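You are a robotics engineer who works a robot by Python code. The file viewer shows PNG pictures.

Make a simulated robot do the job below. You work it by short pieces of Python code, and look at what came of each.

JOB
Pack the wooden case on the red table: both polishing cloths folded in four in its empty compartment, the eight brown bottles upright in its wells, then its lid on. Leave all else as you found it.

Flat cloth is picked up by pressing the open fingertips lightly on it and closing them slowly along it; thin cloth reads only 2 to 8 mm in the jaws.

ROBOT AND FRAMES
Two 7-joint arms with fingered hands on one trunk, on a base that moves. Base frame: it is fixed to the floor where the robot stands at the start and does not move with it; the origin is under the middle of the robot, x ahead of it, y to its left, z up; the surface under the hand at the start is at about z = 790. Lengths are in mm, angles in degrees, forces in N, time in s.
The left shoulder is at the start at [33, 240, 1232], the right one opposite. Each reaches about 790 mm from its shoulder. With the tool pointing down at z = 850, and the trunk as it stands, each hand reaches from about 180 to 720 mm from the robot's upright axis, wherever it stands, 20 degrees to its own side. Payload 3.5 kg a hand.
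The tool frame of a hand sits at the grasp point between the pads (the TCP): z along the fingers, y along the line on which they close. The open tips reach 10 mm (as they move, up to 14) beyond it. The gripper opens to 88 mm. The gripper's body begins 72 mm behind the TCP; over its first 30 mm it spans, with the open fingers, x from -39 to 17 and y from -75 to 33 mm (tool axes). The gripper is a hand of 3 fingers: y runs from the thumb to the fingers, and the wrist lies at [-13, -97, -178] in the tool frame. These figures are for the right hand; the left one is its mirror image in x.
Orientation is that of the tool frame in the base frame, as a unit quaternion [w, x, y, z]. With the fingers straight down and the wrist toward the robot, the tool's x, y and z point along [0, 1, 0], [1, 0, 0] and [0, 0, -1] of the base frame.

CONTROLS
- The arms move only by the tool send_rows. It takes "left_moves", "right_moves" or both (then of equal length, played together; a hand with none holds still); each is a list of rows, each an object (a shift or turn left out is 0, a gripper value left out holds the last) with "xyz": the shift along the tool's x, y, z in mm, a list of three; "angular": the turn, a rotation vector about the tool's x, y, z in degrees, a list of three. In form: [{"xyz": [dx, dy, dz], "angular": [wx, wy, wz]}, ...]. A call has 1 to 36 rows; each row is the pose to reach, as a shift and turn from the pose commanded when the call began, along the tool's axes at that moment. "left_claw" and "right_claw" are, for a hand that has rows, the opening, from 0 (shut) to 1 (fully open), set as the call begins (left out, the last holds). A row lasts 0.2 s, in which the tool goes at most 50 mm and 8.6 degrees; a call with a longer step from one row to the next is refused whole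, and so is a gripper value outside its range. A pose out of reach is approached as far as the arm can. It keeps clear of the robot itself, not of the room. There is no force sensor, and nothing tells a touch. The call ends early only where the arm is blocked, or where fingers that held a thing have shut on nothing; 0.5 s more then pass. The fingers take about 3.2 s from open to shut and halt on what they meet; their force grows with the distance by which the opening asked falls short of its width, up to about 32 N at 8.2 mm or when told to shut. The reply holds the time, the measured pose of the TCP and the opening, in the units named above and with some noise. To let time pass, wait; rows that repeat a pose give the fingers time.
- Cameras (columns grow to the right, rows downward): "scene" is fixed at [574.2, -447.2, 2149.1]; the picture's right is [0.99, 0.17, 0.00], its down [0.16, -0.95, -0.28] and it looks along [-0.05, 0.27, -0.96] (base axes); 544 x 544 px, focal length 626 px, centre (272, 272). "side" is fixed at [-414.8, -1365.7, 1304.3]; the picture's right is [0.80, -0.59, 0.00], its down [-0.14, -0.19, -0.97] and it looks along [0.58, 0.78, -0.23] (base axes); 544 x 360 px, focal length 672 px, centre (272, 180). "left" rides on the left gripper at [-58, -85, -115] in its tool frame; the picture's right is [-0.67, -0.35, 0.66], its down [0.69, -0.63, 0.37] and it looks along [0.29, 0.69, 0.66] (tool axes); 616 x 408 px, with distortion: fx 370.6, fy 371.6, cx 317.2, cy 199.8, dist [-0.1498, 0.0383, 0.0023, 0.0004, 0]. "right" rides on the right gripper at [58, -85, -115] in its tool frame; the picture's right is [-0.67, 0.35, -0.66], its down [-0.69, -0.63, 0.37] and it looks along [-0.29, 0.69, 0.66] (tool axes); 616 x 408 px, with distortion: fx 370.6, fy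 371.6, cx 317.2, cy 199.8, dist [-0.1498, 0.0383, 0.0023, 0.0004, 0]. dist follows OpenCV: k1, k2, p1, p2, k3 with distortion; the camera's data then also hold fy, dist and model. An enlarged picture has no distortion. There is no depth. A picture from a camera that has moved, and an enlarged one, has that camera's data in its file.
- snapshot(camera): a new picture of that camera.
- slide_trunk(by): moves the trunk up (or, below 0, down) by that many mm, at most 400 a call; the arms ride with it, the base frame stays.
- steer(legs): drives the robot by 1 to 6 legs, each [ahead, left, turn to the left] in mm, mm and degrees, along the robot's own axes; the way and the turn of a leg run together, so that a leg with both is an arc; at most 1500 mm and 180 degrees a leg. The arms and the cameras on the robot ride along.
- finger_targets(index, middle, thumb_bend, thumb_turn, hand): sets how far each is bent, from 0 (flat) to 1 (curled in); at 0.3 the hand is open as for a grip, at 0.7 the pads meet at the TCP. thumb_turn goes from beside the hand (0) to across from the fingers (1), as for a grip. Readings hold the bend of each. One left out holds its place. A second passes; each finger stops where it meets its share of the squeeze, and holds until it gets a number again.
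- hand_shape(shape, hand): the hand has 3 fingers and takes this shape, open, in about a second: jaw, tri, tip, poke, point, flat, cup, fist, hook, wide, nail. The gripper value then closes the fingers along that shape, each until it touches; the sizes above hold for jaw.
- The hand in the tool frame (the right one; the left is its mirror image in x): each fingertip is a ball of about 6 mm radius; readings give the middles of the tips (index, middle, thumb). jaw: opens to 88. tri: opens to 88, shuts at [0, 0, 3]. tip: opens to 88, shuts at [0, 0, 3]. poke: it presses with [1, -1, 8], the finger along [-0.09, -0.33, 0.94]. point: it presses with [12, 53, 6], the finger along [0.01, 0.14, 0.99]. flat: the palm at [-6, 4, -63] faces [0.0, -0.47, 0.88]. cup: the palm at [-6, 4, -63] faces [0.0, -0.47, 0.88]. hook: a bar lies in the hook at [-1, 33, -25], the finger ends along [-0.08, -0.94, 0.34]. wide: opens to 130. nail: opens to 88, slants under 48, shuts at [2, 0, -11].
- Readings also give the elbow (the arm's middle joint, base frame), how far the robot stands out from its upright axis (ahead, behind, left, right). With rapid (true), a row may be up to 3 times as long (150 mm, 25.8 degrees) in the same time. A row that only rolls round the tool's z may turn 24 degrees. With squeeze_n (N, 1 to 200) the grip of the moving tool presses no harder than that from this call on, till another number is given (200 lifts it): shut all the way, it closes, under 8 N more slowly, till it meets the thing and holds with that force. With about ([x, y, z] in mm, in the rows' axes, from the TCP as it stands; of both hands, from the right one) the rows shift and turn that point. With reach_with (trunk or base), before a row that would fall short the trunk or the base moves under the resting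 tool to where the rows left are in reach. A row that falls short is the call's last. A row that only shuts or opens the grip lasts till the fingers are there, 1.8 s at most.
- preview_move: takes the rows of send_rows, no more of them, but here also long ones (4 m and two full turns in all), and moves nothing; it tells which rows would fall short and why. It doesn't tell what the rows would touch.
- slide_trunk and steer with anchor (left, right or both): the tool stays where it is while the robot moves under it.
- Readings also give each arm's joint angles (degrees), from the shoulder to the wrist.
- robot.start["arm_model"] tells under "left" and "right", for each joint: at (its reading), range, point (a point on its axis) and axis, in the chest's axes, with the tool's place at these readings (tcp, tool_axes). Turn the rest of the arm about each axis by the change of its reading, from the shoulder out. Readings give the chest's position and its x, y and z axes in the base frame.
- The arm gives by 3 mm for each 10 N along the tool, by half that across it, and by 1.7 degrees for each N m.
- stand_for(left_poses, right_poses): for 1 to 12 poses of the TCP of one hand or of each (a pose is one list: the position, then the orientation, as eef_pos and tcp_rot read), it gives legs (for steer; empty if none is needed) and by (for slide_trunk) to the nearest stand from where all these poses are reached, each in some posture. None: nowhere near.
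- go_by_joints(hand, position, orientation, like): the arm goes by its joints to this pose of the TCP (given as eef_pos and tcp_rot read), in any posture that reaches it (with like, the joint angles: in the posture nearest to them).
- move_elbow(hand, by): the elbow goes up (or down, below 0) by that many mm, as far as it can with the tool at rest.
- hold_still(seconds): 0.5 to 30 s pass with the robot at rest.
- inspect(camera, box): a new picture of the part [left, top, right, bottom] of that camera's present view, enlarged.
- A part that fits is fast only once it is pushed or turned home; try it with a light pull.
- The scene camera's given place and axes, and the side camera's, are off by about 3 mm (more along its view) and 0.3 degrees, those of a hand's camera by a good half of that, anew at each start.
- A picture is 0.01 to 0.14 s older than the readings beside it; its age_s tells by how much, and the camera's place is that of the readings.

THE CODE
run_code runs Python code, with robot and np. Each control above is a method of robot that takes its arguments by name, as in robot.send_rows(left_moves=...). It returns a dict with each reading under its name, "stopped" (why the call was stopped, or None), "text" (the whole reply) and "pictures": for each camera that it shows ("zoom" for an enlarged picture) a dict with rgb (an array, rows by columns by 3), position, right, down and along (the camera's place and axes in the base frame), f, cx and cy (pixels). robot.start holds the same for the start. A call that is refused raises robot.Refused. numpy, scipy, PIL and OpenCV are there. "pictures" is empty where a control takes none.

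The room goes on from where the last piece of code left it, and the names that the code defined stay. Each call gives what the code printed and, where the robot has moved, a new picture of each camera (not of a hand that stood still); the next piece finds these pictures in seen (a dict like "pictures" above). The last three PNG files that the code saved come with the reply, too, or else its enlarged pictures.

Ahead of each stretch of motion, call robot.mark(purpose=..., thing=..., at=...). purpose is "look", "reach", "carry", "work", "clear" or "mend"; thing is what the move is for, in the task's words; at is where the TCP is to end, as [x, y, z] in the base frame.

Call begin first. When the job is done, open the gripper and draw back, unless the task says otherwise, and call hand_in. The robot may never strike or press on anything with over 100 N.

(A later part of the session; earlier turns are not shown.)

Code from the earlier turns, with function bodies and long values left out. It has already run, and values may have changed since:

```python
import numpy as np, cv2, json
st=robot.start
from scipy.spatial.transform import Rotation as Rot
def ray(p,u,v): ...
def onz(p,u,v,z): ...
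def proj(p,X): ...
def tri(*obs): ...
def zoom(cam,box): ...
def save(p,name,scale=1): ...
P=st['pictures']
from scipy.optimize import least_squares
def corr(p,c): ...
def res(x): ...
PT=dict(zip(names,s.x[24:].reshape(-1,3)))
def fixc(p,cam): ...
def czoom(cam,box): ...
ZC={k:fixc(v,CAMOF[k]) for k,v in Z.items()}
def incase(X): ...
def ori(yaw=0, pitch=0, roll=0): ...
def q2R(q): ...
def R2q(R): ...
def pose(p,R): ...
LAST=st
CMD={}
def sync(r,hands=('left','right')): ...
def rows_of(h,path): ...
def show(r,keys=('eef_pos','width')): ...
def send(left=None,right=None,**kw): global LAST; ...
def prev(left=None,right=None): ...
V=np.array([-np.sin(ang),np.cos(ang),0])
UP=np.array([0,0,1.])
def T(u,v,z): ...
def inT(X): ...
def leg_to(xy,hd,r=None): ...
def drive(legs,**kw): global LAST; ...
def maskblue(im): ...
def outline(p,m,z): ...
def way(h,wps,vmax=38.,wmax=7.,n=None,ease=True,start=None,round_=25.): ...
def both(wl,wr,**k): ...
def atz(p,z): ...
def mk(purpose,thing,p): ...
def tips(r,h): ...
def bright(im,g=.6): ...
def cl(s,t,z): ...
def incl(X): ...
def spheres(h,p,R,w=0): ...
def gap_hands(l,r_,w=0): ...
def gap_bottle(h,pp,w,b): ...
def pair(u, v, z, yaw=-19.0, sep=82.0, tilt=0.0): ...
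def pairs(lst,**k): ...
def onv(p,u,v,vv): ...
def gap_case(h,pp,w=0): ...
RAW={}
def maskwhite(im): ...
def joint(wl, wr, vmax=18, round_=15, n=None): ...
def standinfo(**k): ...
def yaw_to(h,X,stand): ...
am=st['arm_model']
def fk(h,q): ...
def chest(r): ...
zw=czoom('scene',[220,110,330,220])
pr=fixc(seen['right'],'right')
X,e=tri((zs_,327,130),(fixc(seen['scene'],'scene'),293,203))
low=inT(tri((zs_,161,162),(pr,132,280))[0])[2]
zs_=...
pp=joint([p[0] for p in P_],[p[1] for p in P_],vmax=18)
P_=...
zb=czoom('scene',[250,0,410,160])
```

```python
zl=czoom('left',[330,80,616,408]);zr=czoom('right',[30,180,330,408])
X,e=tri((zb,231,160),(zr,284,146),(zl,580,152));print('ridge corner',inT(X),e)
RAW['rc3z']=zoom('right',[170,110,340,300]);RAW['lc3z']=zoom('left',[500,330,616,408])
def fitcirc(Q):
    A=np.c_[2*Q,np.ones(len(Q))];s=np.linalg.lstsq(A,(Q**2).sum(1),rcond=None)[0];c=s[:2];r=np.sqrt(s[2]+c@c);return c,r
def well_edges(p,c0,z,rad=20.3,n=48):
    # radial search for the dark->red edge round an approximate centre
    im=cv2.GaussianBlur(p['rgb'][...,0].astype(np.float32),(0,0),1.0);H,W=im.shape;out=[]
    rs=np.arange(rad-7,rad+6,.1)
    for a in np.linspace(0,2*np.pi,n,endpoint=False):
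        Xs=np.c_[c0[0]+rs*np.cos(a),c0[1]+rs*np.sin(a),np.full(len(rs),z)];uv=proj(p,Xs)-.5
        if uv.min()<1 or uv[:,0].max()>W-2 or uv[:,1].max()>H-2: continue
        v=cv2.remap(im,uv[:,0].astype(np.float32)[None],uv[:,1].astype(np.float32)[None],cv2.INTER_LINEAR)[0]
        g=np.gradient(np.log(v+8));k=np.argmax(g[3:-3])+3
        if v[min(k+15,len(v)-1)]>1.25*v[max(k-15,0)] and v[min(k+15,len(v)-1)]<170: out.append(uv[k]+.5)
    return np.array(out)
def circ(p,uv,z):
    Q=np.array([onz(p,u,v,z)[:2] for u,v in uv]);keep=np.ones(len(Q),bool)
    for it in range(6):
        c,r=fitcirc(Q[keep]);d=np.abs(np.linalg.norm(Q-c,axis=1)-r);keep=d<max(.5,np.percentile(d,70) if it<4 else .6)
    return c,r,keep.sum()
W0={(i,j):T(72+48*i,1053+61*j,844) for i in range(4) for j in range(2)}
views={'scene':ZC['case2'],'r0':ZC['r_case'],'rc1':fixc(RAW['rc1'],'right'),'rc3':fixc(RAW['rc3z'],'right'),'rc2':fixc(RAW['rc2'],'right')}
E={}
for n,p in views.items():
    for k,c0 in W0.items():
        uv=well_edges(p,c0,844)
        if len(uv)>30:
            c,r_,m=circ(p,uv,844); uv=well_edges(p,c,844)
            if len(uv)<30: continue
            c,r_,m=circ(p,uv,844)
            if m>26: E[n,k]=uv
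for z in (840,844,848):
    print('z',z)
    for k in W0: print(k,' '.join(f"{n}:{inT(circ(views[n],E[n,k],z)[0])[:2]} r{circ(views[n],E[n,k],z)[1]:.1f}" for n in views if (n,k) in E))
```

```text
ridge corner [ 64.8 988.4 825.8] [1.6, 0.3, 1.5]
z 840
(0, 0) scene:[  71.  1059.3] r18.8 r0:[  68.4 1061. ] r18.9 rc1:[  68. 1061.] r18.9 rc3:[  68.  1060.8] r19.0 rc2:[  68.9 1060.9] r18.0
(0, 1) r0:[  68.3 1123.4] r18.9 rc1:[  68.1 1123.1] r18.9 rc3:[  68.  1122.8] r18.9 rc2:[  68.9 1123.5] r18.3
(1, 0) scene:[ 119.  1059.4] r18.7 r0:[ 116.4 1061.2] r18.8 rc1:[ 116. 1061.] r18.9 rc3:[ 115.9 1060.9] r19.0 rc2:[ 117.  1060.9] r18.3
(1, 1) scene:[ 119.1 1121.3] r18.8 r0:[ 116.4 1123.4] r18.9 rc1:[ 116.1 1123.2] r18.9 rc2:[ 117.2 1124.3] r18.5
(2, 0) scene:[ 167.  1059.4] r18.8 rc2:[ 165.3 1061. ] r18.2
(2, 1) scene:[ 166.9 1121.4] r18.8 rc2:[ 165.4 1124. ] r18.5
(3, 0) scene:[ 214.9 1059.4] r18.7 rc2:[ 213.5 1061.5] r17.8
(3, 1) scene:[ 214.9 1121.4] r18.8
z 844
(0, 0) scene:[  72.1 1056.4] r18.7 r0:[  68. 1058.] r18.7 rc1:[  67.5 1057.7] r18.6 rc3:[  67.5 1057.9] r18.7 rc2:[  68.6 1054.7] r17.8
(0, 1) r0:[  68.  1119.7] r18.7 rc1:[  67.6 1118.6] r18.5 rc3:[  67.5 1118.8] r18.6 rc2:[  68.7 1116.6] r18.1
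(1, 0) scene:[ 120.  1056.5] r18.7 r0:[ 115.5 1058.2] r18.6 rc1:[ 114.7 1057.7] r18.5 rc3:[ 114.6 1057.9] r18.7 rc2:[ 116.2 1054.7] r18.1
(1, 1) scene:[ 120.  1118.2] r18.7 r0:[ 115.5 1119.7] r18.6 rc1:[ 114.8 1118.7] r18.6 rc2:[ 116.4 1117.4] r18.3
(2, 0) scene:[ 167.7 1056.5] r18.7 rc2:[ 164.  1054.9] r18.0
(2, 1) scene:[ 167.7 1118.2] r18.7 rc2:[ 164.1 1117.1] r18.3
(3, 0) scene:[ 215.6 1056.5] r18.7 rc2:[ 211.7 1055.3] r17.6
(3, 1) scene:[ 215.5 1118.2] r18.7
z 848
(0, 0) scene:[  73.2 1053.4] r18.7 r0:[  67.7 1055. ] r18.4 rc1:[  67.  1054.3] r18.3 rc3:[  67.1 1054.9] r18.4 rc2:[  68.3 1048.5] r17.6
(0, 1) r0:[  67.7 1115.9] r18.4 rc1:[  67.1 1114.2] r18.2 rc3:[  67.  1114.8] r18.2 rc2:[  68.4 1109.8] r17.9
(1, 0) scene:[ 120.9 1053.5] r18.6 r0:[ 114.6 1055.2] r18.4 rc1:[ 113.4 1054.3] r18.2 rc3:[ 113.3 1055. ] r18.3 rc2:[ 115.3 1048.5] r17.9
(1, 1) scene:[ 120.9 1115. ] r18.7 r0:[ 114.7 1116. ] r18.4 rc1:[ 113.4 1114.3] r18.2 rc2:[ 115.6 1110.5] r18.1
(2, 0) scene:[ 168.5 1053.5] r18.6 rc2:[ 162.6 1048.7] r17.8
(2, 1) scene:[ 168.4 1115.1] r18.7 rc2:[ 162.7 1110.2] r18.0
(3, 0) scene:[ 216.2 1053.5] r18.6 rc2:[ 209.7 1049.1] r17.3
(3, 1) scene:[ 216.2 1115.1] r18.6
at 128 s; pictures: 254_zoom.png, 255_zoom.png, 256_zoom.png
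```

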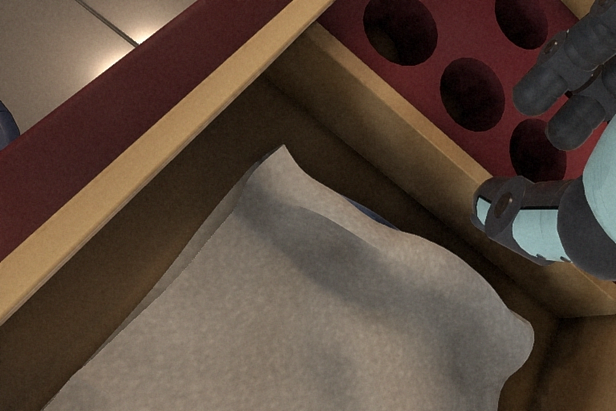

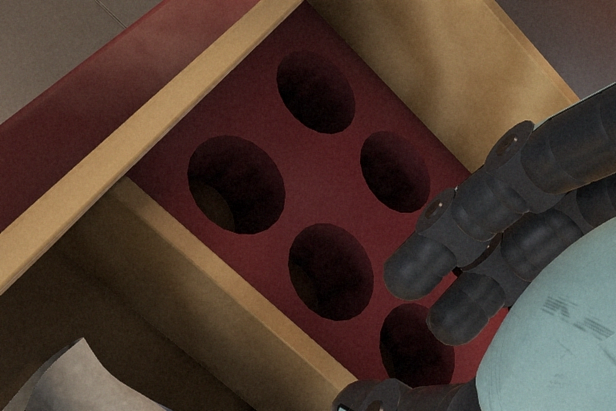

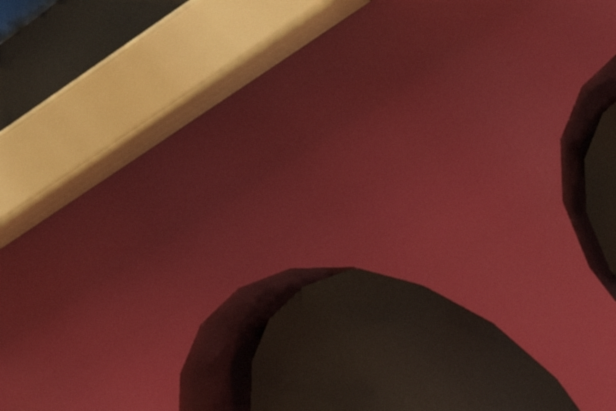

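```python
WELL={(i,j):T(68+48*i,1061+62*j,840) for i in range(4) for j in range(2)}
def ik(h,p,R,cp,cR,q0,wn=0.02):
    m=am[h];lo,hi=np.array(m['range']).T;pc=cR.inv().apply(np.array(p)-cp);Rc=cR.inv()*R
    def f(q):
        a,b,_=fk(h,q);return np.r_[a-pc,np.degrees((Rc.inv()*b).as_rotvec())*3,wn*(q-q0)]
    s=least_squares(f,np.clip(q0,lo+3,hi-3),bounds=(lo+2,hi-2),max_nfev=40);return s.x,np.linalg.norm(s.fun[:6])
def wrist_dist(h,p,R,stand,dz=0,hd=-19):
    w=np.array(p)+R.apply([-13 if h=='right' else 13,-97,-178])
    c=T(stand[0],stand[1],1232+dz);Rh=Rot.from_euler('z',hd,degrees=True)
    return np.linalg.norm(w-(c+Rh.apply([33,240 if h=='left' else -240,0])))
for stand,dz in (((-200,800),0),((-200,800),-120),((-200,850),-120),((-200,760),-120),((-220,800),-120)):
    print(stand,dz)
    for h in ('left','right'):
        print('  ',h,{k:round(wrist_dist(h,atz(PT[k],885),ori(yaw_to(h,PT[k],stand)),stand,dz)) for k in 'ABCDEFGH'},[round(wrist_dist(h,atz(WELL[k],890),ori(-19+(80 if h=='right' else -80)),stand,dz)) for k in [(0,0),(3,0),(0,1),(3,1)]])
def sf(**k):
    s=robot.stand_for(**k);return s['legs'],s['by']
stand=(-200,800)
print('L bottles',sf(left_poses=[pose(atz(PT[k],885),ori(yaw_to('left',PT[k],stand))) for k in 'ABCD']))
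print('R bottles',sf(right_poses=[pose(atz(PT[k],885),ori(yaw_to('right',PT[k],stand))) for k in 'EFGH']))
print('R bottles+wells',sf(right_poses=[pose(atz(PT[k],885),ori(yaw_to('right',PT[k],stand))) for k in 'EFGH']+[pose(atz(WELL[k],890),ori(61)) for k in [(0,0),(3,0)]]))
print('L bottles+wells',sf(left_poses=[pose(atz(PT[k],885),ori(yaw_to('left',PT[k],stand))) for k in 'ABCD']+[pose(atz(WELL[k],890),ori(-99)) for k in [(0,1),(3,1)]]))
print(LAST['robot x, y, heading'],LAST['stands out'])
```

```text
(-200, 800) 0
   left {'A': 502, 'B': 592, 'C': 619, 'D': 591, 'E': 701, 'F': 658, 'G': 760, 'H': 666} [307, 426, 336, 447]
   right {'A': 497, 'B': 638, 'C': 614, 'D': 518, 'E': 594, 'F': 472, 'G': 582, 'H': 342} [493, 575, 545, 620]
(-200, 800) -120
   left {'A': 476, 'B': 569, 'C': 598, 'D': 569, 'E': 682, 'F': 638, 'G': 742, 'H': 646} [263, 396, 297, 419]
   right {'A': 470, 'B': 618, 'C': 593, 'D': 492, 'E': 571, 'F': 444, 'G': 559, 'H': 302} [467, 552, 521, 599]
(-200, 850) -120
   left {'A': 499, 'B': 584, 'C': 617, 'D': 596, 'E': 709, 'F': 672, 'G': 774, 'H': 690} [245, 384, 269, 400]
   right {'A': 451, 'B': 597, 'C': 578, 'D': 482, 'E': 568, 'F': 448, 'G': 565, 'H': 325} [424, 517, 477, 561]
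(-200, 760) -120
   left {'A': 459, 'B': 560, 'C': 585, 'D': 549, 'E': 662, 'F': 611, 'G': 718, 'H': 611} [284, 410, 323, 437]
   right {'A': 487, 'B': 636, 'C': 607, 'D': 503, 'E': 577, 'F': 444, 'G': 558, 'H': 286} [502, 582, 557, 631]
(-220, 800) -120
   left {'A': 494, 'B': 589, 'C': 616, 'D': 586, 'E': 699, 'F': 652, 'G': 758, 'H': 656} [281, 415, 312, 437]
   right {'A': 488, 'B': 636, 'C': 612, 'D': 511, 'E': 591, 'F': 464, 'G': 579, 'H': 320} [477, 566, 530, 612]
L bottles ([[150.0, -75.0, 0.0]], -200.0)
R bottles ([[150.0, 0.0, 0.0]], -200.0)
R bottles+wells ([[75.0, 0.0, 0.0]], -200.0)
L bottles+wells ([[75.0, -75.0, 0.0], [0.0, 0.0, -15.0]], -200.0)
[181.4, 513.9, -19.4] [520.0, 260.0, 480.0, 330.0]
at 128 s; pictures: scene, side
```

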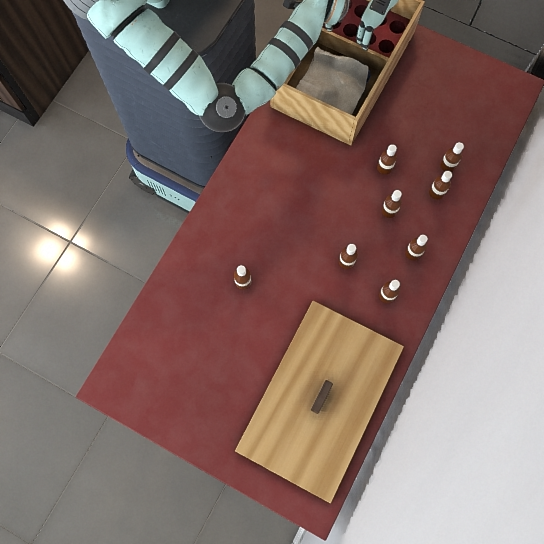

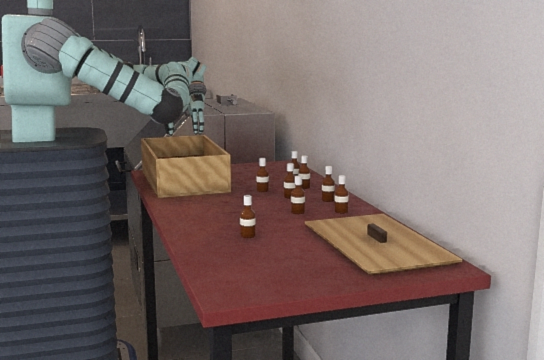

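```python
PROF=dict(rb=17.7,l0=28.,l1=43.,rc=9.1,c0=78.,H=101.,zb=1.5)
def bpoints(p,base,ax,pf,parts):
    ax=ax/np.linalg.norm(ax);cam=np.array(p['position']);d=cam-base;d=d-(d@ax)*ax;D=np.linalg.norm(d);e1=d/D;e2=np.cross(ax,e1)
    X=[];Xo=[];ch=[]  # point, a point just outside the bright region, channel
    def cyl(r,a,z): return base+r*(np.cos(a)*e1+np.sin(a)*e2)+z*ax
    def sil(r,zs,c):
        a0=np.arccos(r/D)
        for s in(1,-1):
            for z in zs: X.append(cyl(r,s*a0,z));Xo.append((cyl(r,s*a0,z+.5),cyl(r+1,s*a0,z)));ch.append(c)
    def arc(r,z,angs,sg,c):
        for a in angs: X.append(cyl(r,a,z));Xo.append((cyl(r,a+.03,z),cyl(r,a,z+sg)));ch.append(c)
    fa=np.radians(np.linspace(-65,65,15))
    if 'label' in parts:
        arc(pf['rb'],pf['l0'],fa,-1,0);arc(pf['rb'],pf['l1'],fa,1,0);sil(pf['rb'],np.linspace(pf['l0']+3,pf['l1']-3,5),0)
    if 'body' in parts: sil(pf['rb'],np.r_[np.linspace(5,pf['l0']-4,7),np.linspace(pf['l1']+4,53,2)],1)
    if 'cap' in parts:
        sil(pf['rc'],np.linspace(pf['c0']+3,pf['H']-3,6),0);arc(pf['rc'],pf['c0'],fa[1::2],-1,0);arc(pf['rc']-.4,pf['H'],fa[1::2]+np.pi,1,0)
    uv=proj(p,np.array(X));t=proj(p,np.array([a for a,b in Xo]))-uv;o=proj(p,np.array([b for a,b in Xo]))-uv
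    n=np.c_[-t[:,1],t[:,0]];n/=np.linalg.norm(n,axis=1)[:,None];n*=np.sign((n*o).sum(1))[:,None]
    return uv,n,np.array(ch)
def chans(p):
    if '_ch' not in p:
        f=cv2.GaussianBlur(p['rgb'].astype(np.float32),(0,0),1.0)
        g=cv2.GaussianBlur(p['rgb'].astype(np.float32),(0,0),1.6)
        p['_ch']=[f.min(2)/60,(g[...,1]-g[...,2])/(g.sum(2)+15)*10]
    return p['_ch']
def edges(p,uv,n,ch,rng):
    C=chans(p);s=np.arange(-rng,rng+.01,.25);H,W=C[0].shape;out=np.full(len(uv),np.nan)
    for i in range(len(uv)):
        q=uv[i]-.5+s[:,None]*n[i]
        if q.min()<0 or q[:,0].max()>W-1 or q[:,1].max()>H-1: continue
        v=cv2.remap(C[ch[i]],q[:,0].astype(np.float32)[None],q[:,1].astype(np.float32)[None],cv2.INTER_LINEAR)[0]
        g=-(v[8:]-v[:-8]);k=np.argmax(g)
        if g[k]>(.12 if ch[i]==0 else .15) and 0<k<len(g)-1:
            w=np.maximum(g-.6*g[k],0);w[np.abs(np.arange(len(g))-k)>10]=0;out[i]=(w@s[4:-4])/w.sum()
    return uv+out[:,None]*n
def fitbottle(pics,base,ax=UP,free='xy',pf=None,parts=('label','body','cap'),rngs=(7,4,2,1.5),pfree=(),prior=None):
    pf=dict(pf or PROF);base=np.array(base,float);ax=np.array(ax,float)
    def un(x):
        b=base.copy();a=ax.copy();q=dict(pf);k=2;b[:2]+=x[:2]
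        if 'z' in free: b[2]+=x[k];k+=1
        if 't' in free: a=a+np.array([x[k],x[k+1],0])/100;k+=2
        for j,nm in enumerate(pfree): q[nm]+=x[k+j]
        return b,a/np.linalg.norm(a),q
    x=np.zeros(2+('z' in free)+2*('t' in free)+len(pfree))
    for rg in rngs:
        b,a,q=un(x);Ms=[]
        for p in pics:
            sc=p['f']/np.linalg.norm(b+50*a-p['position']);uv,n,ch=bpoints(p,b,a,q,parts);e=edges(p,uv,n,ch,max(rg*sc,3.5));Ms.append((e,n,sc,~np.isnan(e[:,0])))
        def f(x):
            b,a,q=un(x);r=[(((bpoints(p,b,a,q,parts)[0]-e)*n).sum(1)/sc)[ok] for p,(e,n,sc,ok) in zip(pics,Ms)]
            if prior is not None: r.append(prior(b,a))
            return np.concatenate(r)
        s=least_squares(f,x,loss='cauchy',f_scale=max(.25,rg/8),diff_step=None);x=s.x
    b,a,q=un(x);return b,a,q,(int((np.abs(s.fun)<.5).sum()),len(s.fun),round(float(np.median(np.abs(s.fun))),2))
def drawb(p,b,a,pf=None,parts=('label','body','cap'),im=None):
    im=bright(p['rgb'],.7).copy() if im is None else im
    for u,v in bpoints(p,b,a,pf or PROF,parts)[0]: cv2.circle(im,(int(u),int(v)),1,(0,255,0),-1)
    return im
L2=fixc(RAW['L2'],'left')
for n,p,k in (('R2',ZC['R2'],'H'),('L2',L2,'D'),('L1',ZC['L1'],'D'),('side',ZC['s_bot'],'F'),('side',ZC['s_bot'],'G'),('R1',ZC['R1'],'G')):
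    b,a,q,e=fitbottle([p],atz(PT[k],789),pfree=('l0','l1','rc','c0','H'));print(n,k,b-PT[k],{a_:round(v,1) for a_,v in q.items()},e)
    b,a,q,e=fitbottle([p],atz(PT[k],789),pf=q,pfree=('rb',));print('   rb',round(q['rb'],2),e)
    if n in('R2','L2'): save(drawb(p,b,a,q),n+'.png')
```

```text
R2 H [  -3.3   -1.6 -100.7] {'rb': 17.7, 'l0': np.float64(41.3), 'l1': np.float64(56.2), 'rc': np.float64(8.8), 'c0': np.float64(88.2), 'H': np.float64(106.8), 'zb': 1.5} (66, 70, 0.08)
   rb 17.7 (66, 70, 0.07)
code71:21: RuntimeWarning: invalid value encountered in divide
  n=np.c_[-t[:,1],t[:,0]];n/=np.linalg.norm(n,axis=1)[:,None];n*=np.sign((n*o).sum(1))[:,None]
L2 D [  10.    -1.4 -100.8] {'rb': 17.7, 'l0': np.float64(30.3), 'l1': np.float64(510.9), 'rc': np.float64(9.2), 'c0': np.float64(80.5), 'H': np.float64(101.5), 'zb': 1.5} (53, 53, 0.05)
   rb 17.7 (51, 51, 0.05)
L1 D [   8.6    0.1 -100.8] {'rb': 17.7, 'l0': np.float64(27.4), 'l1': np.float64(43.1), 'rc': np.float64(9.3), 'c0': np.float64(77.4), 'H': np.float64(97.8), 'zb': 1.5} (71, 82, 0.1)
   rb 17.69 (70, 81, 0.09)
side F [  29.8   36.3 -100.8] {'rb': 17.7, 'l0': np.float64(18.6), 'l1': np.float64(34.1), 'rc': np.float64(9.3), 'c0': np.float64(68.4), 'H': np.float64(89.1), 'zb': 1.5} (61, 82, 0.08)
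   rb 16.92 (25, 32, 0.26)
side G [  41.4   44.9 -100.7] {'rb': 17.7, 'l0': np.float64(15.1), 'l1': np.float64(30.7), 'rc': np.float64(8.8), 'c0': np.float64(65.1), 'H': np.float64(86.2), 'zb': 1.5} (69, 81, 0.09)
   rb 17.44 (71, 82, 0.11)
R1 G [   0.3   -0.8 -100.7] {'rb': 17.7, 'l0': np.float64(32.6), 'l1': np.float64(47.7), 'rc': np.float64(8.9), 'c0': np.float64(81.2), 'H': np.float64(101.2), 'zb': 1.5} (60, 78, 0.07)
   rb 17.7 (60, 78, 0.07)
at 128 s; pictures: R2.png, L2.png
```

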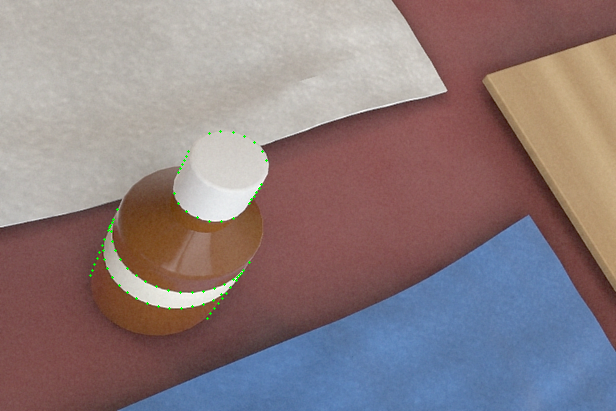

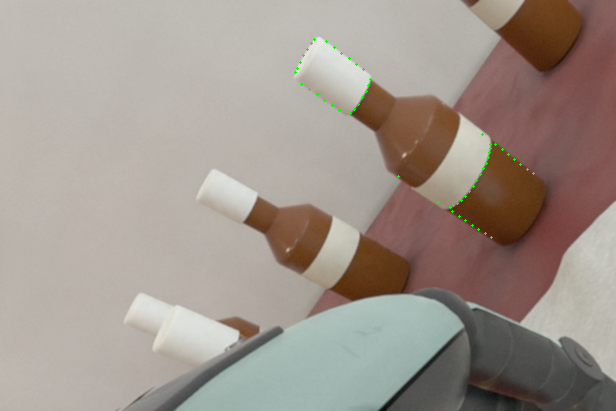

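```python
import warnings; warnings.filterwarnings('ignore')
PROF=dict(rb=17.4,l0=31.,l1=46.,rc=9.0,c0=80.,H=101.,zb=1.5)
sH=czoom('side',[220,185,280,245]);cH=czoom('scene',[210,245,275,310])
MV={'H':[ZC['R2'],sH,cH],'D':[L2,ZC['L1'],ZC['bot']],'G':[ZC['R1'],ZC['s_bot'],ZC['bot']],'F':[ZC['s_bot'],ZC['bot']],'C':[L2,ZC['L1'],ZC['bot']],'A':[ZC['L1'],ZC['s_bot'],ZC['bot']]}
Q=[]
for k,ps in MV.items():
    b,a,q,e=fitbottle(ps,atz(PT[k],789),pfree=('rb','l0','l1','rc','c0','H'),rngs=(5,3,2));print(k,(b-PT[k])[:2],{a_:round(float(v),1) for a_,v in q.items()},e);Q.append(q)
    if k=='H':
        save(drawb(ps[0],b,a,q),'a.png');save(drawb(ps[1],b,a,q),'b.png')
```

```text
H [ 0.3 -0.5] {'rb': 18.2, 'l0': 31.9, 'l1': 46.8, 'rc': 8.9, 'c0': 80.0, 'H': 100.1, 'zb': 1.5} (202, 234, 0.17)
D [ 1.3 -0.1] {'rb': 18.4, 'l0': 33.6, 'l1': 48.7, 'rc': 8.9, 'c0': 81.9, 'H': 102.3, 'zb': 1.5} (113, 225, 0.49)
G [ 0.5 -0.9] {'rb': 17.7, 'l0': 32.2, 'l1': 47.3, 'rc': 9.1, 'c0': 81.0, 'H': 100.8, 'zb': 1.5} (153, 226, 0.26)
F [ 0.8 -0.6] {'rb': 18.6, 'l0': 32.0, 'l1': 47.1, 'rc': 9.2, 'c0': 80.0, 'H': 100.2, 'zb': 1.5} (115, 138, 0.18)
C [ 0.7 -0.1] {'rb': 17.7, 'l0': 33.6, 'l1': 48.8, 'rc': 7.9, 'c0': 81.9, 'H': 102.5, 'zb': 1.5} (115, 185, 0.36)
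A [1.  0.3] {'rb': 17.8, 'l0': 31.4, 'l1': 46.5, 'rc': 8.7, 'c0': 79.6, 'H': 100.0, 'zb': 1.5} (124, 235, 0.44)
at 128 s; pictures: a.png, b.png
```

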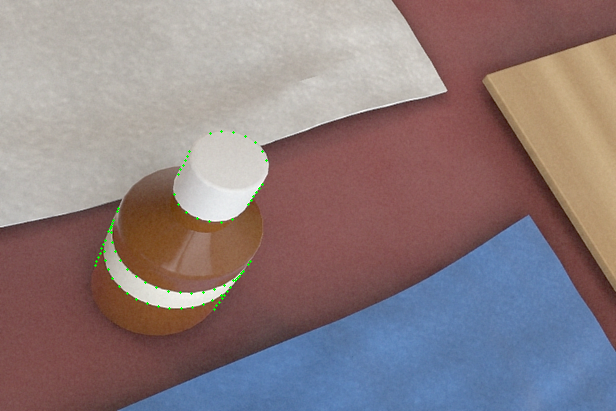

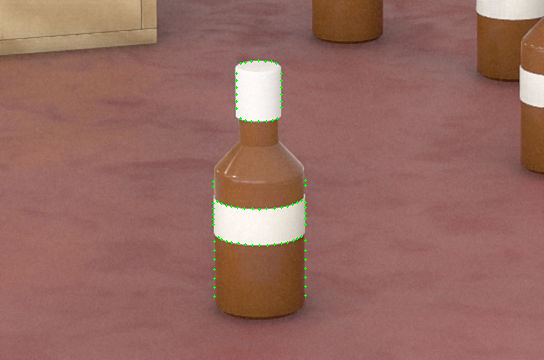

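```python
PROF=dict(rb=18.,l0=31.,l1=46.,rc=9.0,c0=79.5,H=99.7,zb=1.5)
BOT={k:atz(PT[k],790)+np.array([.7,-.4,0]) for k in 'ABCDEFGH'}
def asif(pp,stand,hd):
    x,y,h=LAST['robot x, y, heading'];Rz=Rot.from_euler('z',h-hd,degrees=True);s=T(stand[0],stand[1],0)
    return [(Rz.apply(np.array(p)-s)+[x,y,0],Rz*R) for p,R in pp]
def yaw_to(h,X,stand,hd):
    sh=T(stand[0],stand[1],0)+Rot.from_euler('z',hd,degrees=True).apply([33,240 if h=='left' else -240,0]); d=X-sh; return np.degrees(np.arctan2(d[1],d[0]))
for stand,hd in (((-205,850),-5),((-205,830),-3)):
    print(stand,hd,{k:(round(wrist_dist('right',atz(BOT[k],885),ori(yaw_to('right',BOT[k],stand,hd)),stand,0,hd)),round(yaw_to('right',BOT[k],stand,hd))) for k in 'CDEFGH'},[round(wrist_dist('right',atz(WELL[k],890),ori(68),stand,0,hd)) for k in [(0,0),(3,0)]])
    park=asif([(T(60,1260,1030),ori(hd))],stand,hd)
    for k,w in zip('HFGE',[(3,0),(2,0),(1,0),(0,0)]):
        y=yaw_to('right',BOT[k],stand,hd)
        R_=[(T(200,800,1030),ori(20)),(atz(BOT[k],1020),ori(y)),(atz(BOT[k],885),ori(y)),(atz(BOT[k],1020),ori(y)),(atz(WELL[w],1020),ori(68)),(atz(WELL[w],892),ori(68))]
        print(k,w,[l for l in prev(left=park*len(R_),right=asif(R_,stand,hd)).split('\n') if 'fingertips' not in l])
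sd=fixc(seen['side'],'side');pr=fixc(RAW['rc3'],'right')
X,e=tri((sd,274,113),(pr,545,78));print(inT(X),e)
for vv in (1250,1350,1500): print([onv(sd,u,v,vv) for u,v in [(274,113),(186,112),(140,150)]])
```

```text
(-205, 850) -5 {'C': (549, -3), 'D': (459, -11), 'E': (541, -18), 'F': (431, -29), 'G': (541, -29), 'H': (334, -57)} [422, 503]
H (3, 0) ['right hand would fall short: row 2, 5, 6 (row 2: joint 4 at its end (1 is at the shoulder); short by 329.0 mm and 62.0 degrees; another posture of the arm reaches the last pose; with reach_with the robot looks for a place from which the rows are in reach)']
F (2, 0) ['every row is in reach']
G (1, 0) ['every row is in reach']
E (0, 0) ['every row is in reach']
(-205, 830) -3 {'C': (546, -2), 'D': (454, -9), 'E': (534, -17), 'F': (422, -27), 'G': (531, -28), 'H': (320, -55)} [432, 510]
H (3, 0) ['right hand would fall short: row 2, 3, 4, 5 (row 2: joint 4 at its end (1 is at the shoulder); short by 341.0 mm and 63.0 degrees; another posture of the arm reaches the last pose; with reach_with the robot looks for a place from which the rows are in reach)']
F (2, 0) ['every row is in reach']
G (1, 0) ['every row is in reach']
E (0, 0) ['every row is in reach']
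[1053.9 3113.1  786.6] [115.9, 115.9]
[array([ 527.7, 1250. ,  958.5]), array([ 201.3, 1250. ,  974.9]), array([  35.1, 1250. ,  847.6])]
[array([ 559.5, 1350. ,  943.9]), array([ 219.2, 1350. ,  961. ]), array([  45.9, 1350. ,  828.2])]
[array([ 607.2, 1500. ,  921.9]), array([ 246.1, 1500. ,  940.1]), array([  62.1, 1500. ,  799.2])]
at 128 s; pictures: scene, side
```

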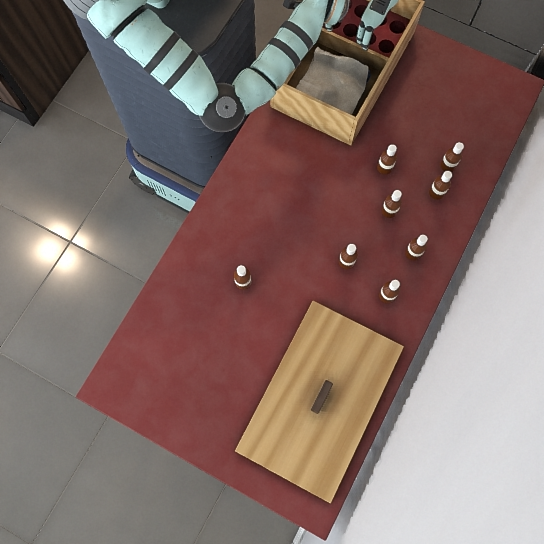

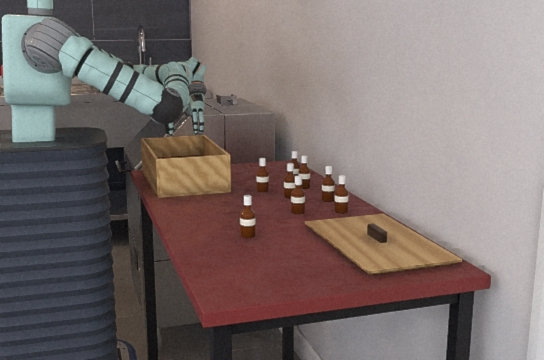

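```python
stand,hd=(-207,845),-5
park=asif([(T(60,1260,1030),ori(hd))],stand,hd)
for y in (-25,-5,15):
    R_=[(T(160,700,1000),ori(40)),(atz(BOT['H'],960),ori(y)),(atz(BOT['H'],885),ori(y)),(atz(BOT['H'],1020),ori(y)),(T(200,800,1020),ori(45)),(atz(WELL[3,0],1020),ori(70)),(atz(WELL[3,0],892),ori(70))]
    print(y,[l for l in prev(left=park*len(R_),right=asif(R_,stand,hd)).split('\n') if 'fingertips' not in l])
print(inT(LAST['left_elbow']),inT(LAST['right_elbow']))
mk('reach','brown bottles',atz(BOT['F'],885))
leg=leg_to(T(*stand,0),hd);print(leg)
r=drive([leg]);print(inT(r['left_eef_pos']),inT(r['right_eef_pos']),inT(r['left_elbow']),inT(r['right_elbow']))
```

```text
-25 ['every row is in reach']
-5 ['every row is in reach']
15 ['every row is in reach']
[  -5.7 1278.8 1110. ] [  30.4  605.9 1085. ]
[55.81330622890807, -39.78528408952105, 14.399999999999999]
t 130.2 stop None L [684.7 523.7 954. ] w20.5 R [601.5 530.8 954.2] w21.4
[223.3, 465.9, -5.0] [-211.7  846.1    0. ]
[ 205.7 1050.9  954. ] [ 124.7 1030.6  954.2] [ -52.7 1298.6 1110. ] [ 147.5  655.8 1085. ]
at 130 s; pictures: scene, right, left, side
```

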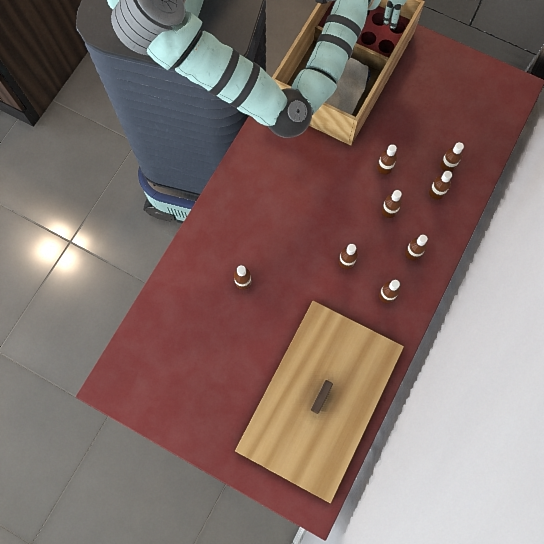

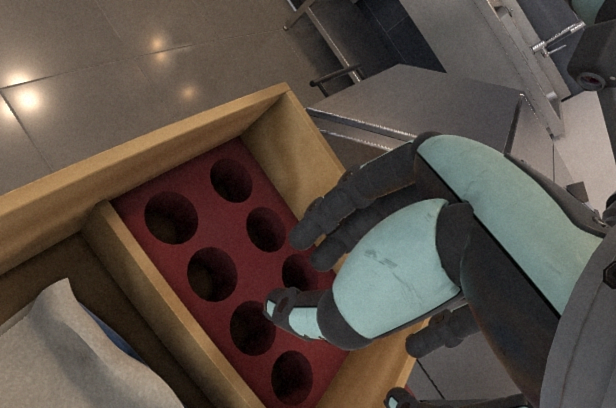

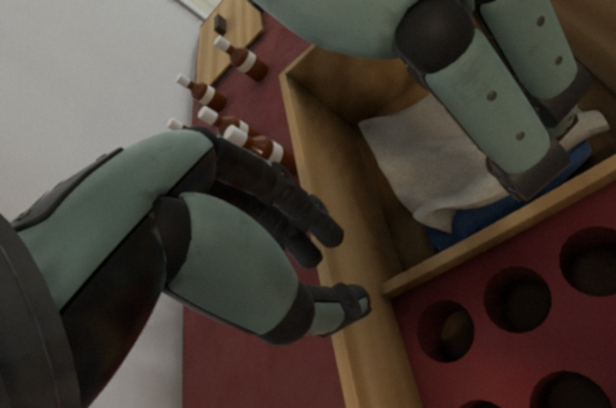

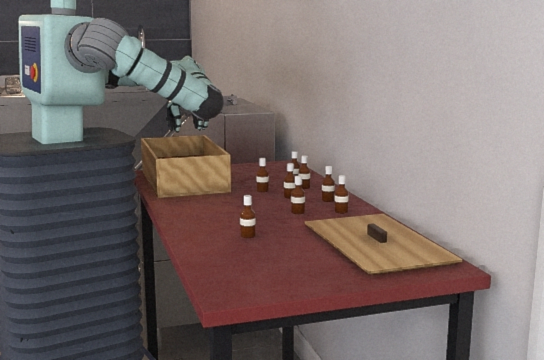

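```python
def well_edges(p,c0,z,rad=19.2,n=64,rg=5):
    im=cv2.GaussianBlur(p['rgb'][...,0].astype(np.float32),(0,0),1.0);rgb=cv2.GaussianBlur(p['rgb'].astype(np.float32),(0,0),2.0);H,W=im.shape;out=[]
    rs=np.arange(rad-rg,rad+rg,.1)
    for a in np.linspace(0,2*np.pi,n,endpoint=False):
        Xs=np.c_[c0[0]+rs*np.cos(a),c0[1]+rs*np.sin(a),np.full(len(rs),z)];uv=proj(p,Xs)-.5
        if uv.min()<1 or uv[:,0].max()>W-2 or uv[:,1].max()>H-2: continue
        v=cv2.remap(im,uv[:,0].astype(np.float32)[None],uv[:,1].astype(np.float32)[None],cv2.INTER_LINEAR)[0]
        g=v[8:]-v[:-8];k=np.argmax(g);w=np.maximum(g-.6*g[k],0);w[np.abs(np.arange(len(g))-k)>10]=0
        if w.sum()<=0: continue
        kk=(w@np.arange(len(g)))/w.sum()+4;ko=min(int(kk)+14,len(v)-1);c=rgb[int(uv[ko,1]),int(uv[ko,0])]
        if v[ko]>1.2*v[max(int(kk)-14,0)] and c[0]>1.5*c[1] and c[2]>.8*c[1]:
            out.append([np.interp(kk,np.arange(len(rs)),uv[:,0])+.5,np.interp(kk,np.arange(len(rs)),uv[:,1])+.5])
    return np.array(out)
def wells_in(p,z=840,keys=None,minn=30):
    o={}
    for k in keys or WELL:
        c=WELL[k]
        for rg in (5,3):
            uv=well_edges(p,c,z,rg=rg)
            if len(uv)<minn: break
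            c,r_,m=circ(p,uv,z)
        else:
            if m>=minn and 18<r_<20.2: o[k]=(c,r_,m)
    return o
def pw(o):
    for k,(c,r_,m) in o.items(): print(k,np.round(inT(c)[:2],1),round(r_,2),m)
zr1=czoom('right',[130,140,330,300]);zr2=czoom('right',[170,240,350,408]);zl=czoom('left',[400,215,616,408])
for n,p in (('r1',zr1),('r2',zr2),('l',zl),('r0',ZC['r_case']),('rc2',views['rc2']),('scene',ZC['case2'])):
    print(n);pw(wells_in(p))
print('left at z 838/842');pw(wells_in(zl,838));pw(wells_in(zl,842))
```

```text
r1
(0, 0) [  68.8 1061.1] 19.21 64
(0, 1) [  68.8 1122.9] 19.2 63
(1, 0) [ 116.6 1061. ] 19.2 54
(1, 1) [ 116.6 1122.8] 19.18 57
r2
(1, 0) [ 116.5 1061.1] 19.21 64
(2, 0) [ 164.3 1061. ] 19.19 53
(3, 0) [ 212.1 1061. ] 19.19 64
l
(1, 0) [ 116.  1060.5] 19.16 60
(2, 0) [ 163.8 1060.6] 19.13 64
(2, 1) [ 163.6 1122.4] 19.13 32
(3, 0) [ 211.6 1060.8] 19.12 64
r0
(0, 0) [  68.5 1061.1] 19.18 64
(0, 1) [  68.5 1123.1] 19.18 58
(1, 0) [ 116.4 1061. ] 19.2 64
(1, 1) [ 116.4 1123.1] 19.21 59
(2, 0) [ 164.2 1061.1] 19.13 35
(2, 1) [ 164.3 1123. ] 19.15 55
rc2
(0, 0) [  69.1 1060.9] 18.97 45
(0, 1) [  69.3 1122.9] 18.96 49
(1, 0) [ 117.1 1060.9] 19.11 43
(1, 1) [ 117.1 1123.1] 19.18 48
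(2, 0) [ 165.1 1061.1] 19.0 46
(2, 1) [ 165.3 1123.3] 19.14 40
(3, 0) [ 213. 1061.] 19.04 41
(3, 1) [ 213.1 1123.1] 18.95 39
scene
(0, 0) [  71.2 1059.2] 19.14 64
(0, 1) [  71.2 1121.1] 19.18 41
(1, 0) [ 119.1 1059.3] 19.14 64
(1, 1) [ 119.1 1121.1] 19.14 64
(2, 0) [ 167.  1059.3] 19.15 64
(2, 1) [ 167.  1121.1] 19.15 64
(3, 0) [ 214.9 1059.3] 19.15 56
(3, 1) [ 214.8 1121.1] 19.12 53
left at z 838/842
(1, 0) [ 115.9 1059.9] 19.33 60
(2, 0) [ 164.1 1060.1] 19.3 64
(2, 1) [ 163.9 1122.4] 19.3 32
(3, 0) [ 212.3 1060.3] 19.29 64
(1, 0) [ 116.2 1061. ] 19.0 58
(2, 0) [ 163.5 1061.2] 18.96 64
(2, 1) [ 163.3 1122.3] 18.97 32
(3, 0) [ 210.9 1061.3] 18.96 64
at 130 s; pictures: 278_zoom.png, 279_zoom.png, 280_zoom.png
```

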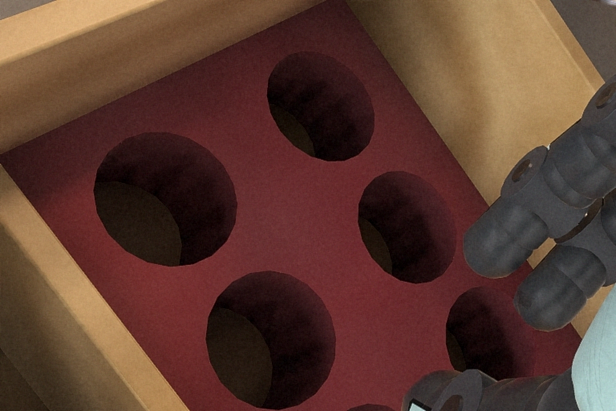

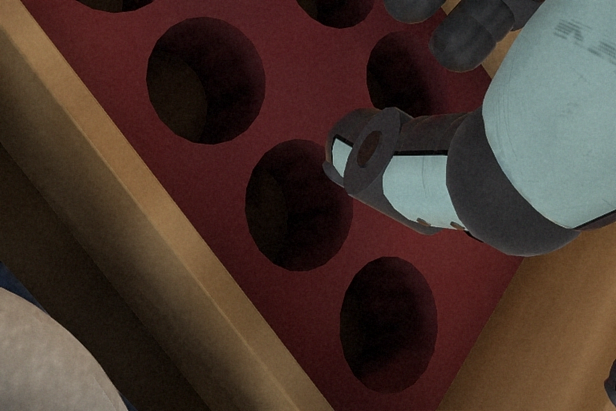

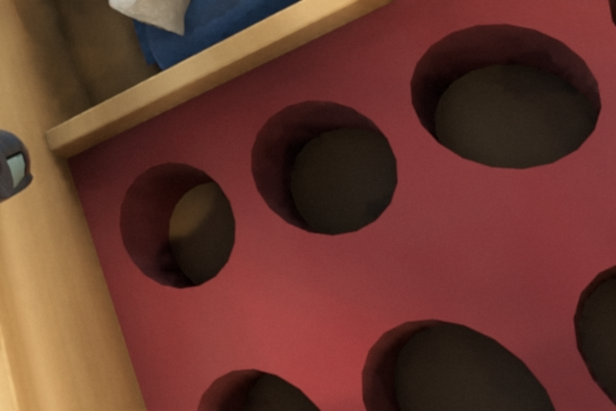

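```python
WELL={(i,j):T(68.5+47.85*i,1061+62*j,840) for i in range(4) for j in range(2)}
def off(h): return np.array([-1.5 if h=='right' else 1.5,.8,0])
def over(h,X,z,R): return atz(np.array(X)-R.apply(off(h)),z)
Rh=ori(-5)
mk('reach','brown bottle',over('right',BOT['H'],886,Rh))
pp=joint([(T(150,1170,1030),ori(-70)),(T(110,1230,1040),ori(-55)),(T(100,1240,1040),ori(-50)),(T(100,1240,1040),ori(-50))],[(T(160,820,985),ori(55)),(T(185,500,975),ori(8)),(over('right',BOT['H'],950,Rh),Rh),(over('right',BOT['H'],908,Rh),Rh)],vmax=38,round_=35)
print(len(pp['left']),[l for l in prev(**pp).split('\n') if 'fingertips' not in l],min(gap_hands(a,b,40) for a,b in zip(pp['left'],pp['right'])),min(gap_case('right',a,40) for a in pp['right']))
r=send(**pp,left_claw=.46,right_claw=.46)
print(inT(r['left_elbow']),inT(r['right_elbow']),CMD['right'][0])
def bbox(h,base,top=None,m=28):
    p=fixc(robot.snapshot(camera=h)['pictures'][h],h);uv=proj(p,np.array([base,base+UP*100]));lo=uv.min(0)-m;hi=uv.max(0)+m
    return [max(lo[0],0),max(lo[1],0),min(hi[0],616),min(hi[1],408)]
def see_bottle(h,base,name='a.png',**k):
    p=czoom(h,bbox(h,base,m=45));b,a,q,e=fitbottle([p],base,**k);save(drawb(p,b,a),name);return b,a,e
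b,a,e=see_bottle('right',BOT['H']);print(b-BOT['H'],e)
b2,a,e=see_bottle('right',BOT['H'],free='xyz');print(b2-BOT['H'],e)
```

```text
20 ['every row is in reach'] 30.033543992183255 65.30844468200331
t 134.7 stop None L [ 644.4  736.2 1041. ] w39.3 R [452.2 -95.4 907.4] w40.3
[-251.2 1386.8 1254. ] [ -79.2  334.4 1314. ] [453.6 -94.8 908. ]
[-0.4 -0.5  0. ] (79, 82, 0.12)
[-0.8 -0.1  1.1] (79, 82, 0.07)
at 135 s; pictures: scene, right, left, side, a.png
```

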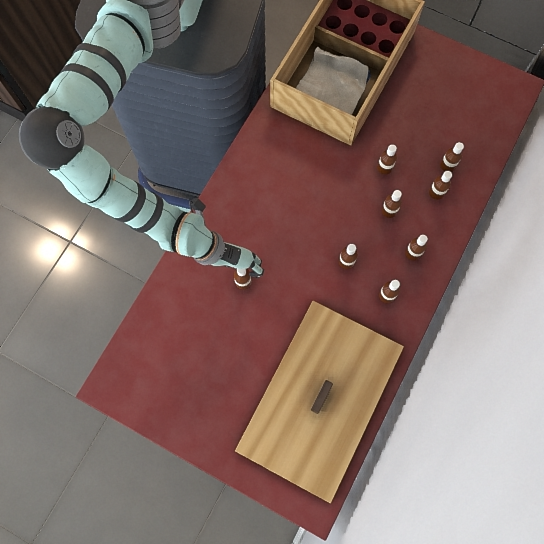

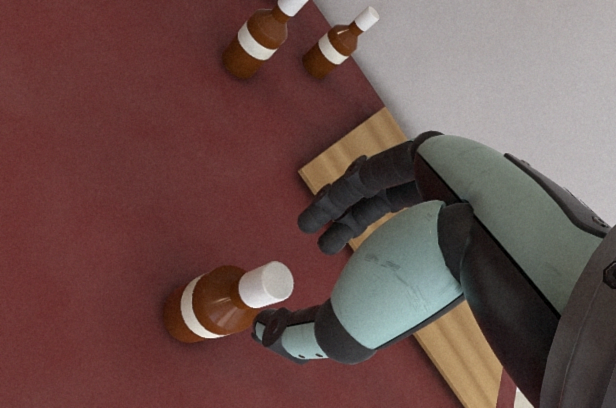

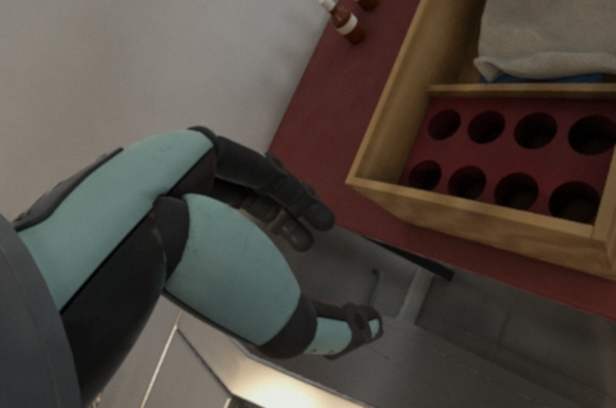

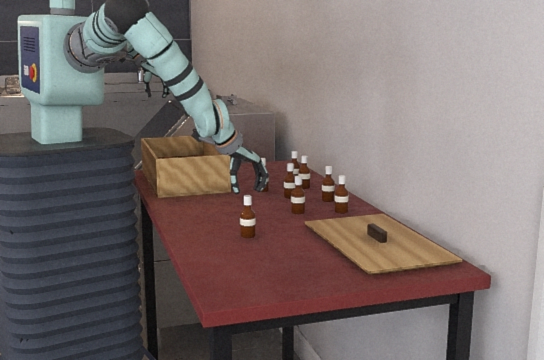

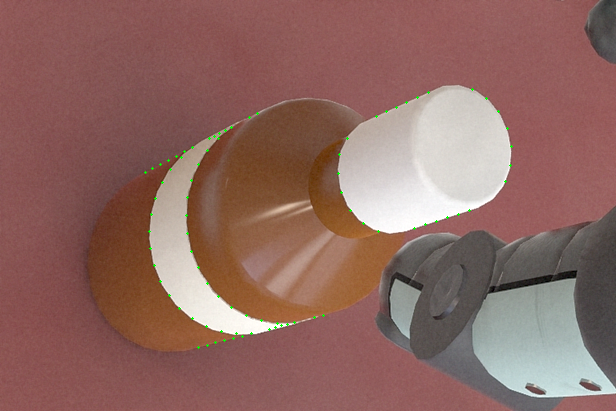

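```python
def read(n=4):
    rs=[robot.snapshot(camera='side') for _ in range(n)];o={}
    for h in ('left','right'):
        o[h]=(np.mean([x[h+'_eef_pos'] for x in rs],0),Rot.concatenate([q2R(x[h+'_tcp_rot']) for x in rs]).mean())
    return o,rs[-1]
def resync(h,n=4):
    o,_=read(n);d=o[h][0]-CMD[h][0];dr=np.degrees((CMD[h][1].inv()*o[h][1]).as_rotvec());CMD[h]=o[h];print('resync',h,np.round(d,1),np.round(dr,2))
try:
    resync('right');resync('left')
except Exception as ex: print('no readings in snapshot',ex)
BOT['H']=b
g=over('right',b,885,Rh)
r=send(right=[(atz(g,z),Rh) for z in (901,892,886.5,885)])
r=send(right=[(g,Rh)],right_claw=0,squeeze_n=10)
print(r['right_fingertips'],CMD['right'][0])
b1,a1,e=see_bottle('right',b,free='xyt');print(b1-b,a1*100,e)
```

```text
no readings in snapshot 'left_eef_pos'
t 138.4 stop None L [ 644.6  736.  1040.9] w39.3 R [451.9 -95.6 884.6] w40.3
t 140.5 stop None L [ 644.6  735.9 1040.9] w39.3 R [451.6 -95.3 884.8] w10.9
[[3.6, 11.3, 2.8], [-10.5, 8.9, 2.6], [-0.5, -13.8, 2.1]] [453.2 -95.2 885. ]
[-1.5  1.3  0. ] [  0.8  -0.3 100. ] (73, 75, 0.09)
at 140 s; pictures: scene, right, side, a.png
```

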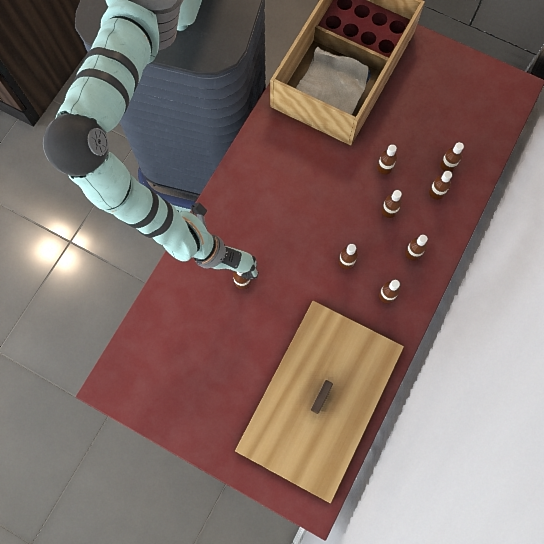

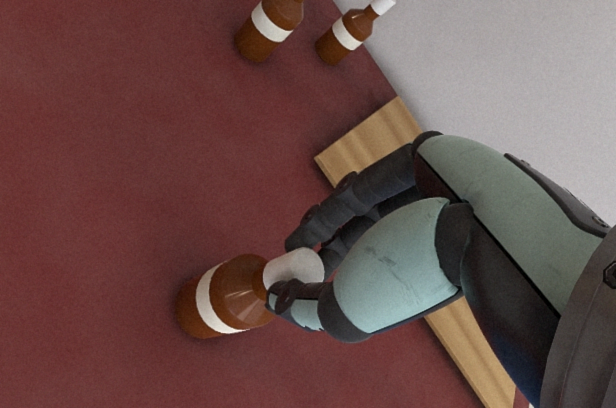

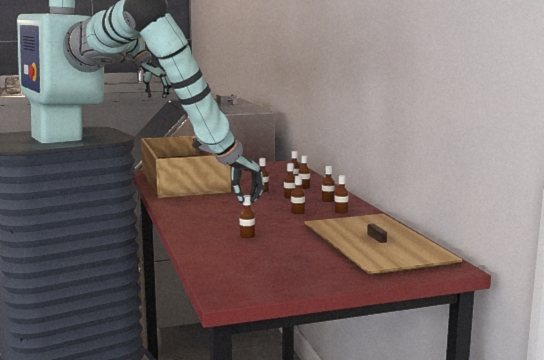

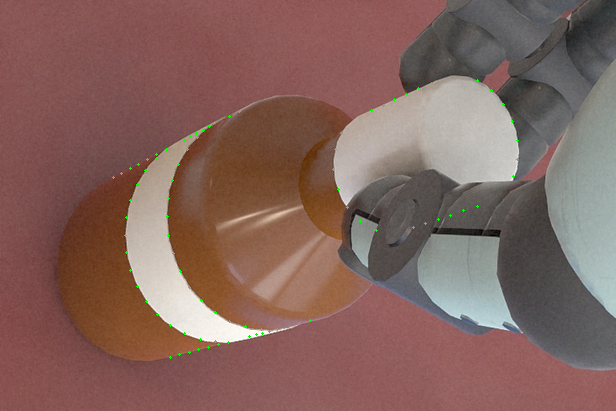

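```python
CAM={}
for h in ('left','right'):
    p=P[h];Rt=q2R(st[h+'_tcp_rot']);Bc=Rot.from_matrix(np.stack([p['right'],p['down'],p['along']],1))
    CAM[h]=(np.array([-58. if h=='left' else 58.,-85,-115]),Rt.inv()*Bc);print(Rt.inv().apply(p['position']-np.array(st[h+'_eef_pos'])))
def tool_of(h,p):
    R=Rot.from_matrix(np.stack([p['right'],p['down'],p['along']],1))*CAM[h][1].inv();return np.array(p['position'])-R.apply(CAM[h][0]),R
print([tool_of('right',robot.snapshot(camera='right')['pictures']['right'])[0] for _ in range(3)],LAST['right_eef_pos'])
def resync(h):
    p,R=np.array(LAST[h+'_eef_pos']),q2R(LAST[h+'_tcp_rot']);CMD[h]=(p,R)
CMD['right']=(CMD['right'][0]+np.array([-1.4,-.4,-.4]),CMD['right'][1])
def inhand(h,guess=None,name='a.png',fz=True):
    """bottle base and axis in the tool frame"""
    raw=robot.snapshot(camera=h)['pictures'][h];tp,tR=tool_of(h,raw)
    b0=tp+tR.apply(guess if guess is not None else off(h)+[0,0,95]);a0=UP
    rawz=zoom(h,bbox(h,b0,m=48));tp,tR=tool_of(h,rawz);p=fixc(rawz,h)
    b,a,q,e=fitbottle([p],b0,a0,free='xyt',rngs=(5,3,2,1.5))
    save(drawb(p,b,a),name)
    return tR.inv().apply(b-tp),tR.inv().apply(a),e
Rw=ori(68)
p0=CMD['right'][0]
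pth=way('right',[(atz(p0,915),Rh),(atz(p0,985)+V*40,ori(0)),(T(205,720,1022),ori(38)),(over('right',WELL[3,0],1022,Rw),Rw)],vmax=40,round_=35)
print(len(pth),prev(right=pth).split('\n')[0])
mk('carry','brown bottle',over('right',WELL[3,0],893,Rw))
r=send(right=pth);print(r['right_fingertips'],inT(r['right_elbow']),CMD['right'][0])
hb,ha,e=inhand('right');print(hb,ha*100,e)
```

```text
[ -58.9  -85.1 -114.5]
[  57.8  -84.4 -115. ]
[array([452.2, -95.5, 884.8]), array([452.2, -95.5, 884.8]), array([452.2, -95.5, 884.8])] [451.6, -95.3, 884.8]
21 right hand would fall short: row 14, 15, 16, 17, 18, 19, 20, 21 (row 14: joint 1, 2 at its end (1 is at the shoulder); short by 28.0 mm and 2.0 degrees; another posture of the arm reaches the last pose; with reach_with the robot looks for a place from which the rows are in reach)
t 144.6 stop None L [ 645.   736.9 1040.8] w39.3 R [ 604.5  288.6 1023.1] w11.9
[[3.6, 11.3, 2.8], [-8.8, 7.6, 3.2], [-1.3, -13.5, 2.1]] [  97.6  484.3 1367. ] [ 692.3  531.  1022. ]
[ 1.7 -1.3 95. ] [ -2.4   2.4 -99.9] (65, 68, 0.1)
at 145 s; pictures: scene, right, side, a.png
```

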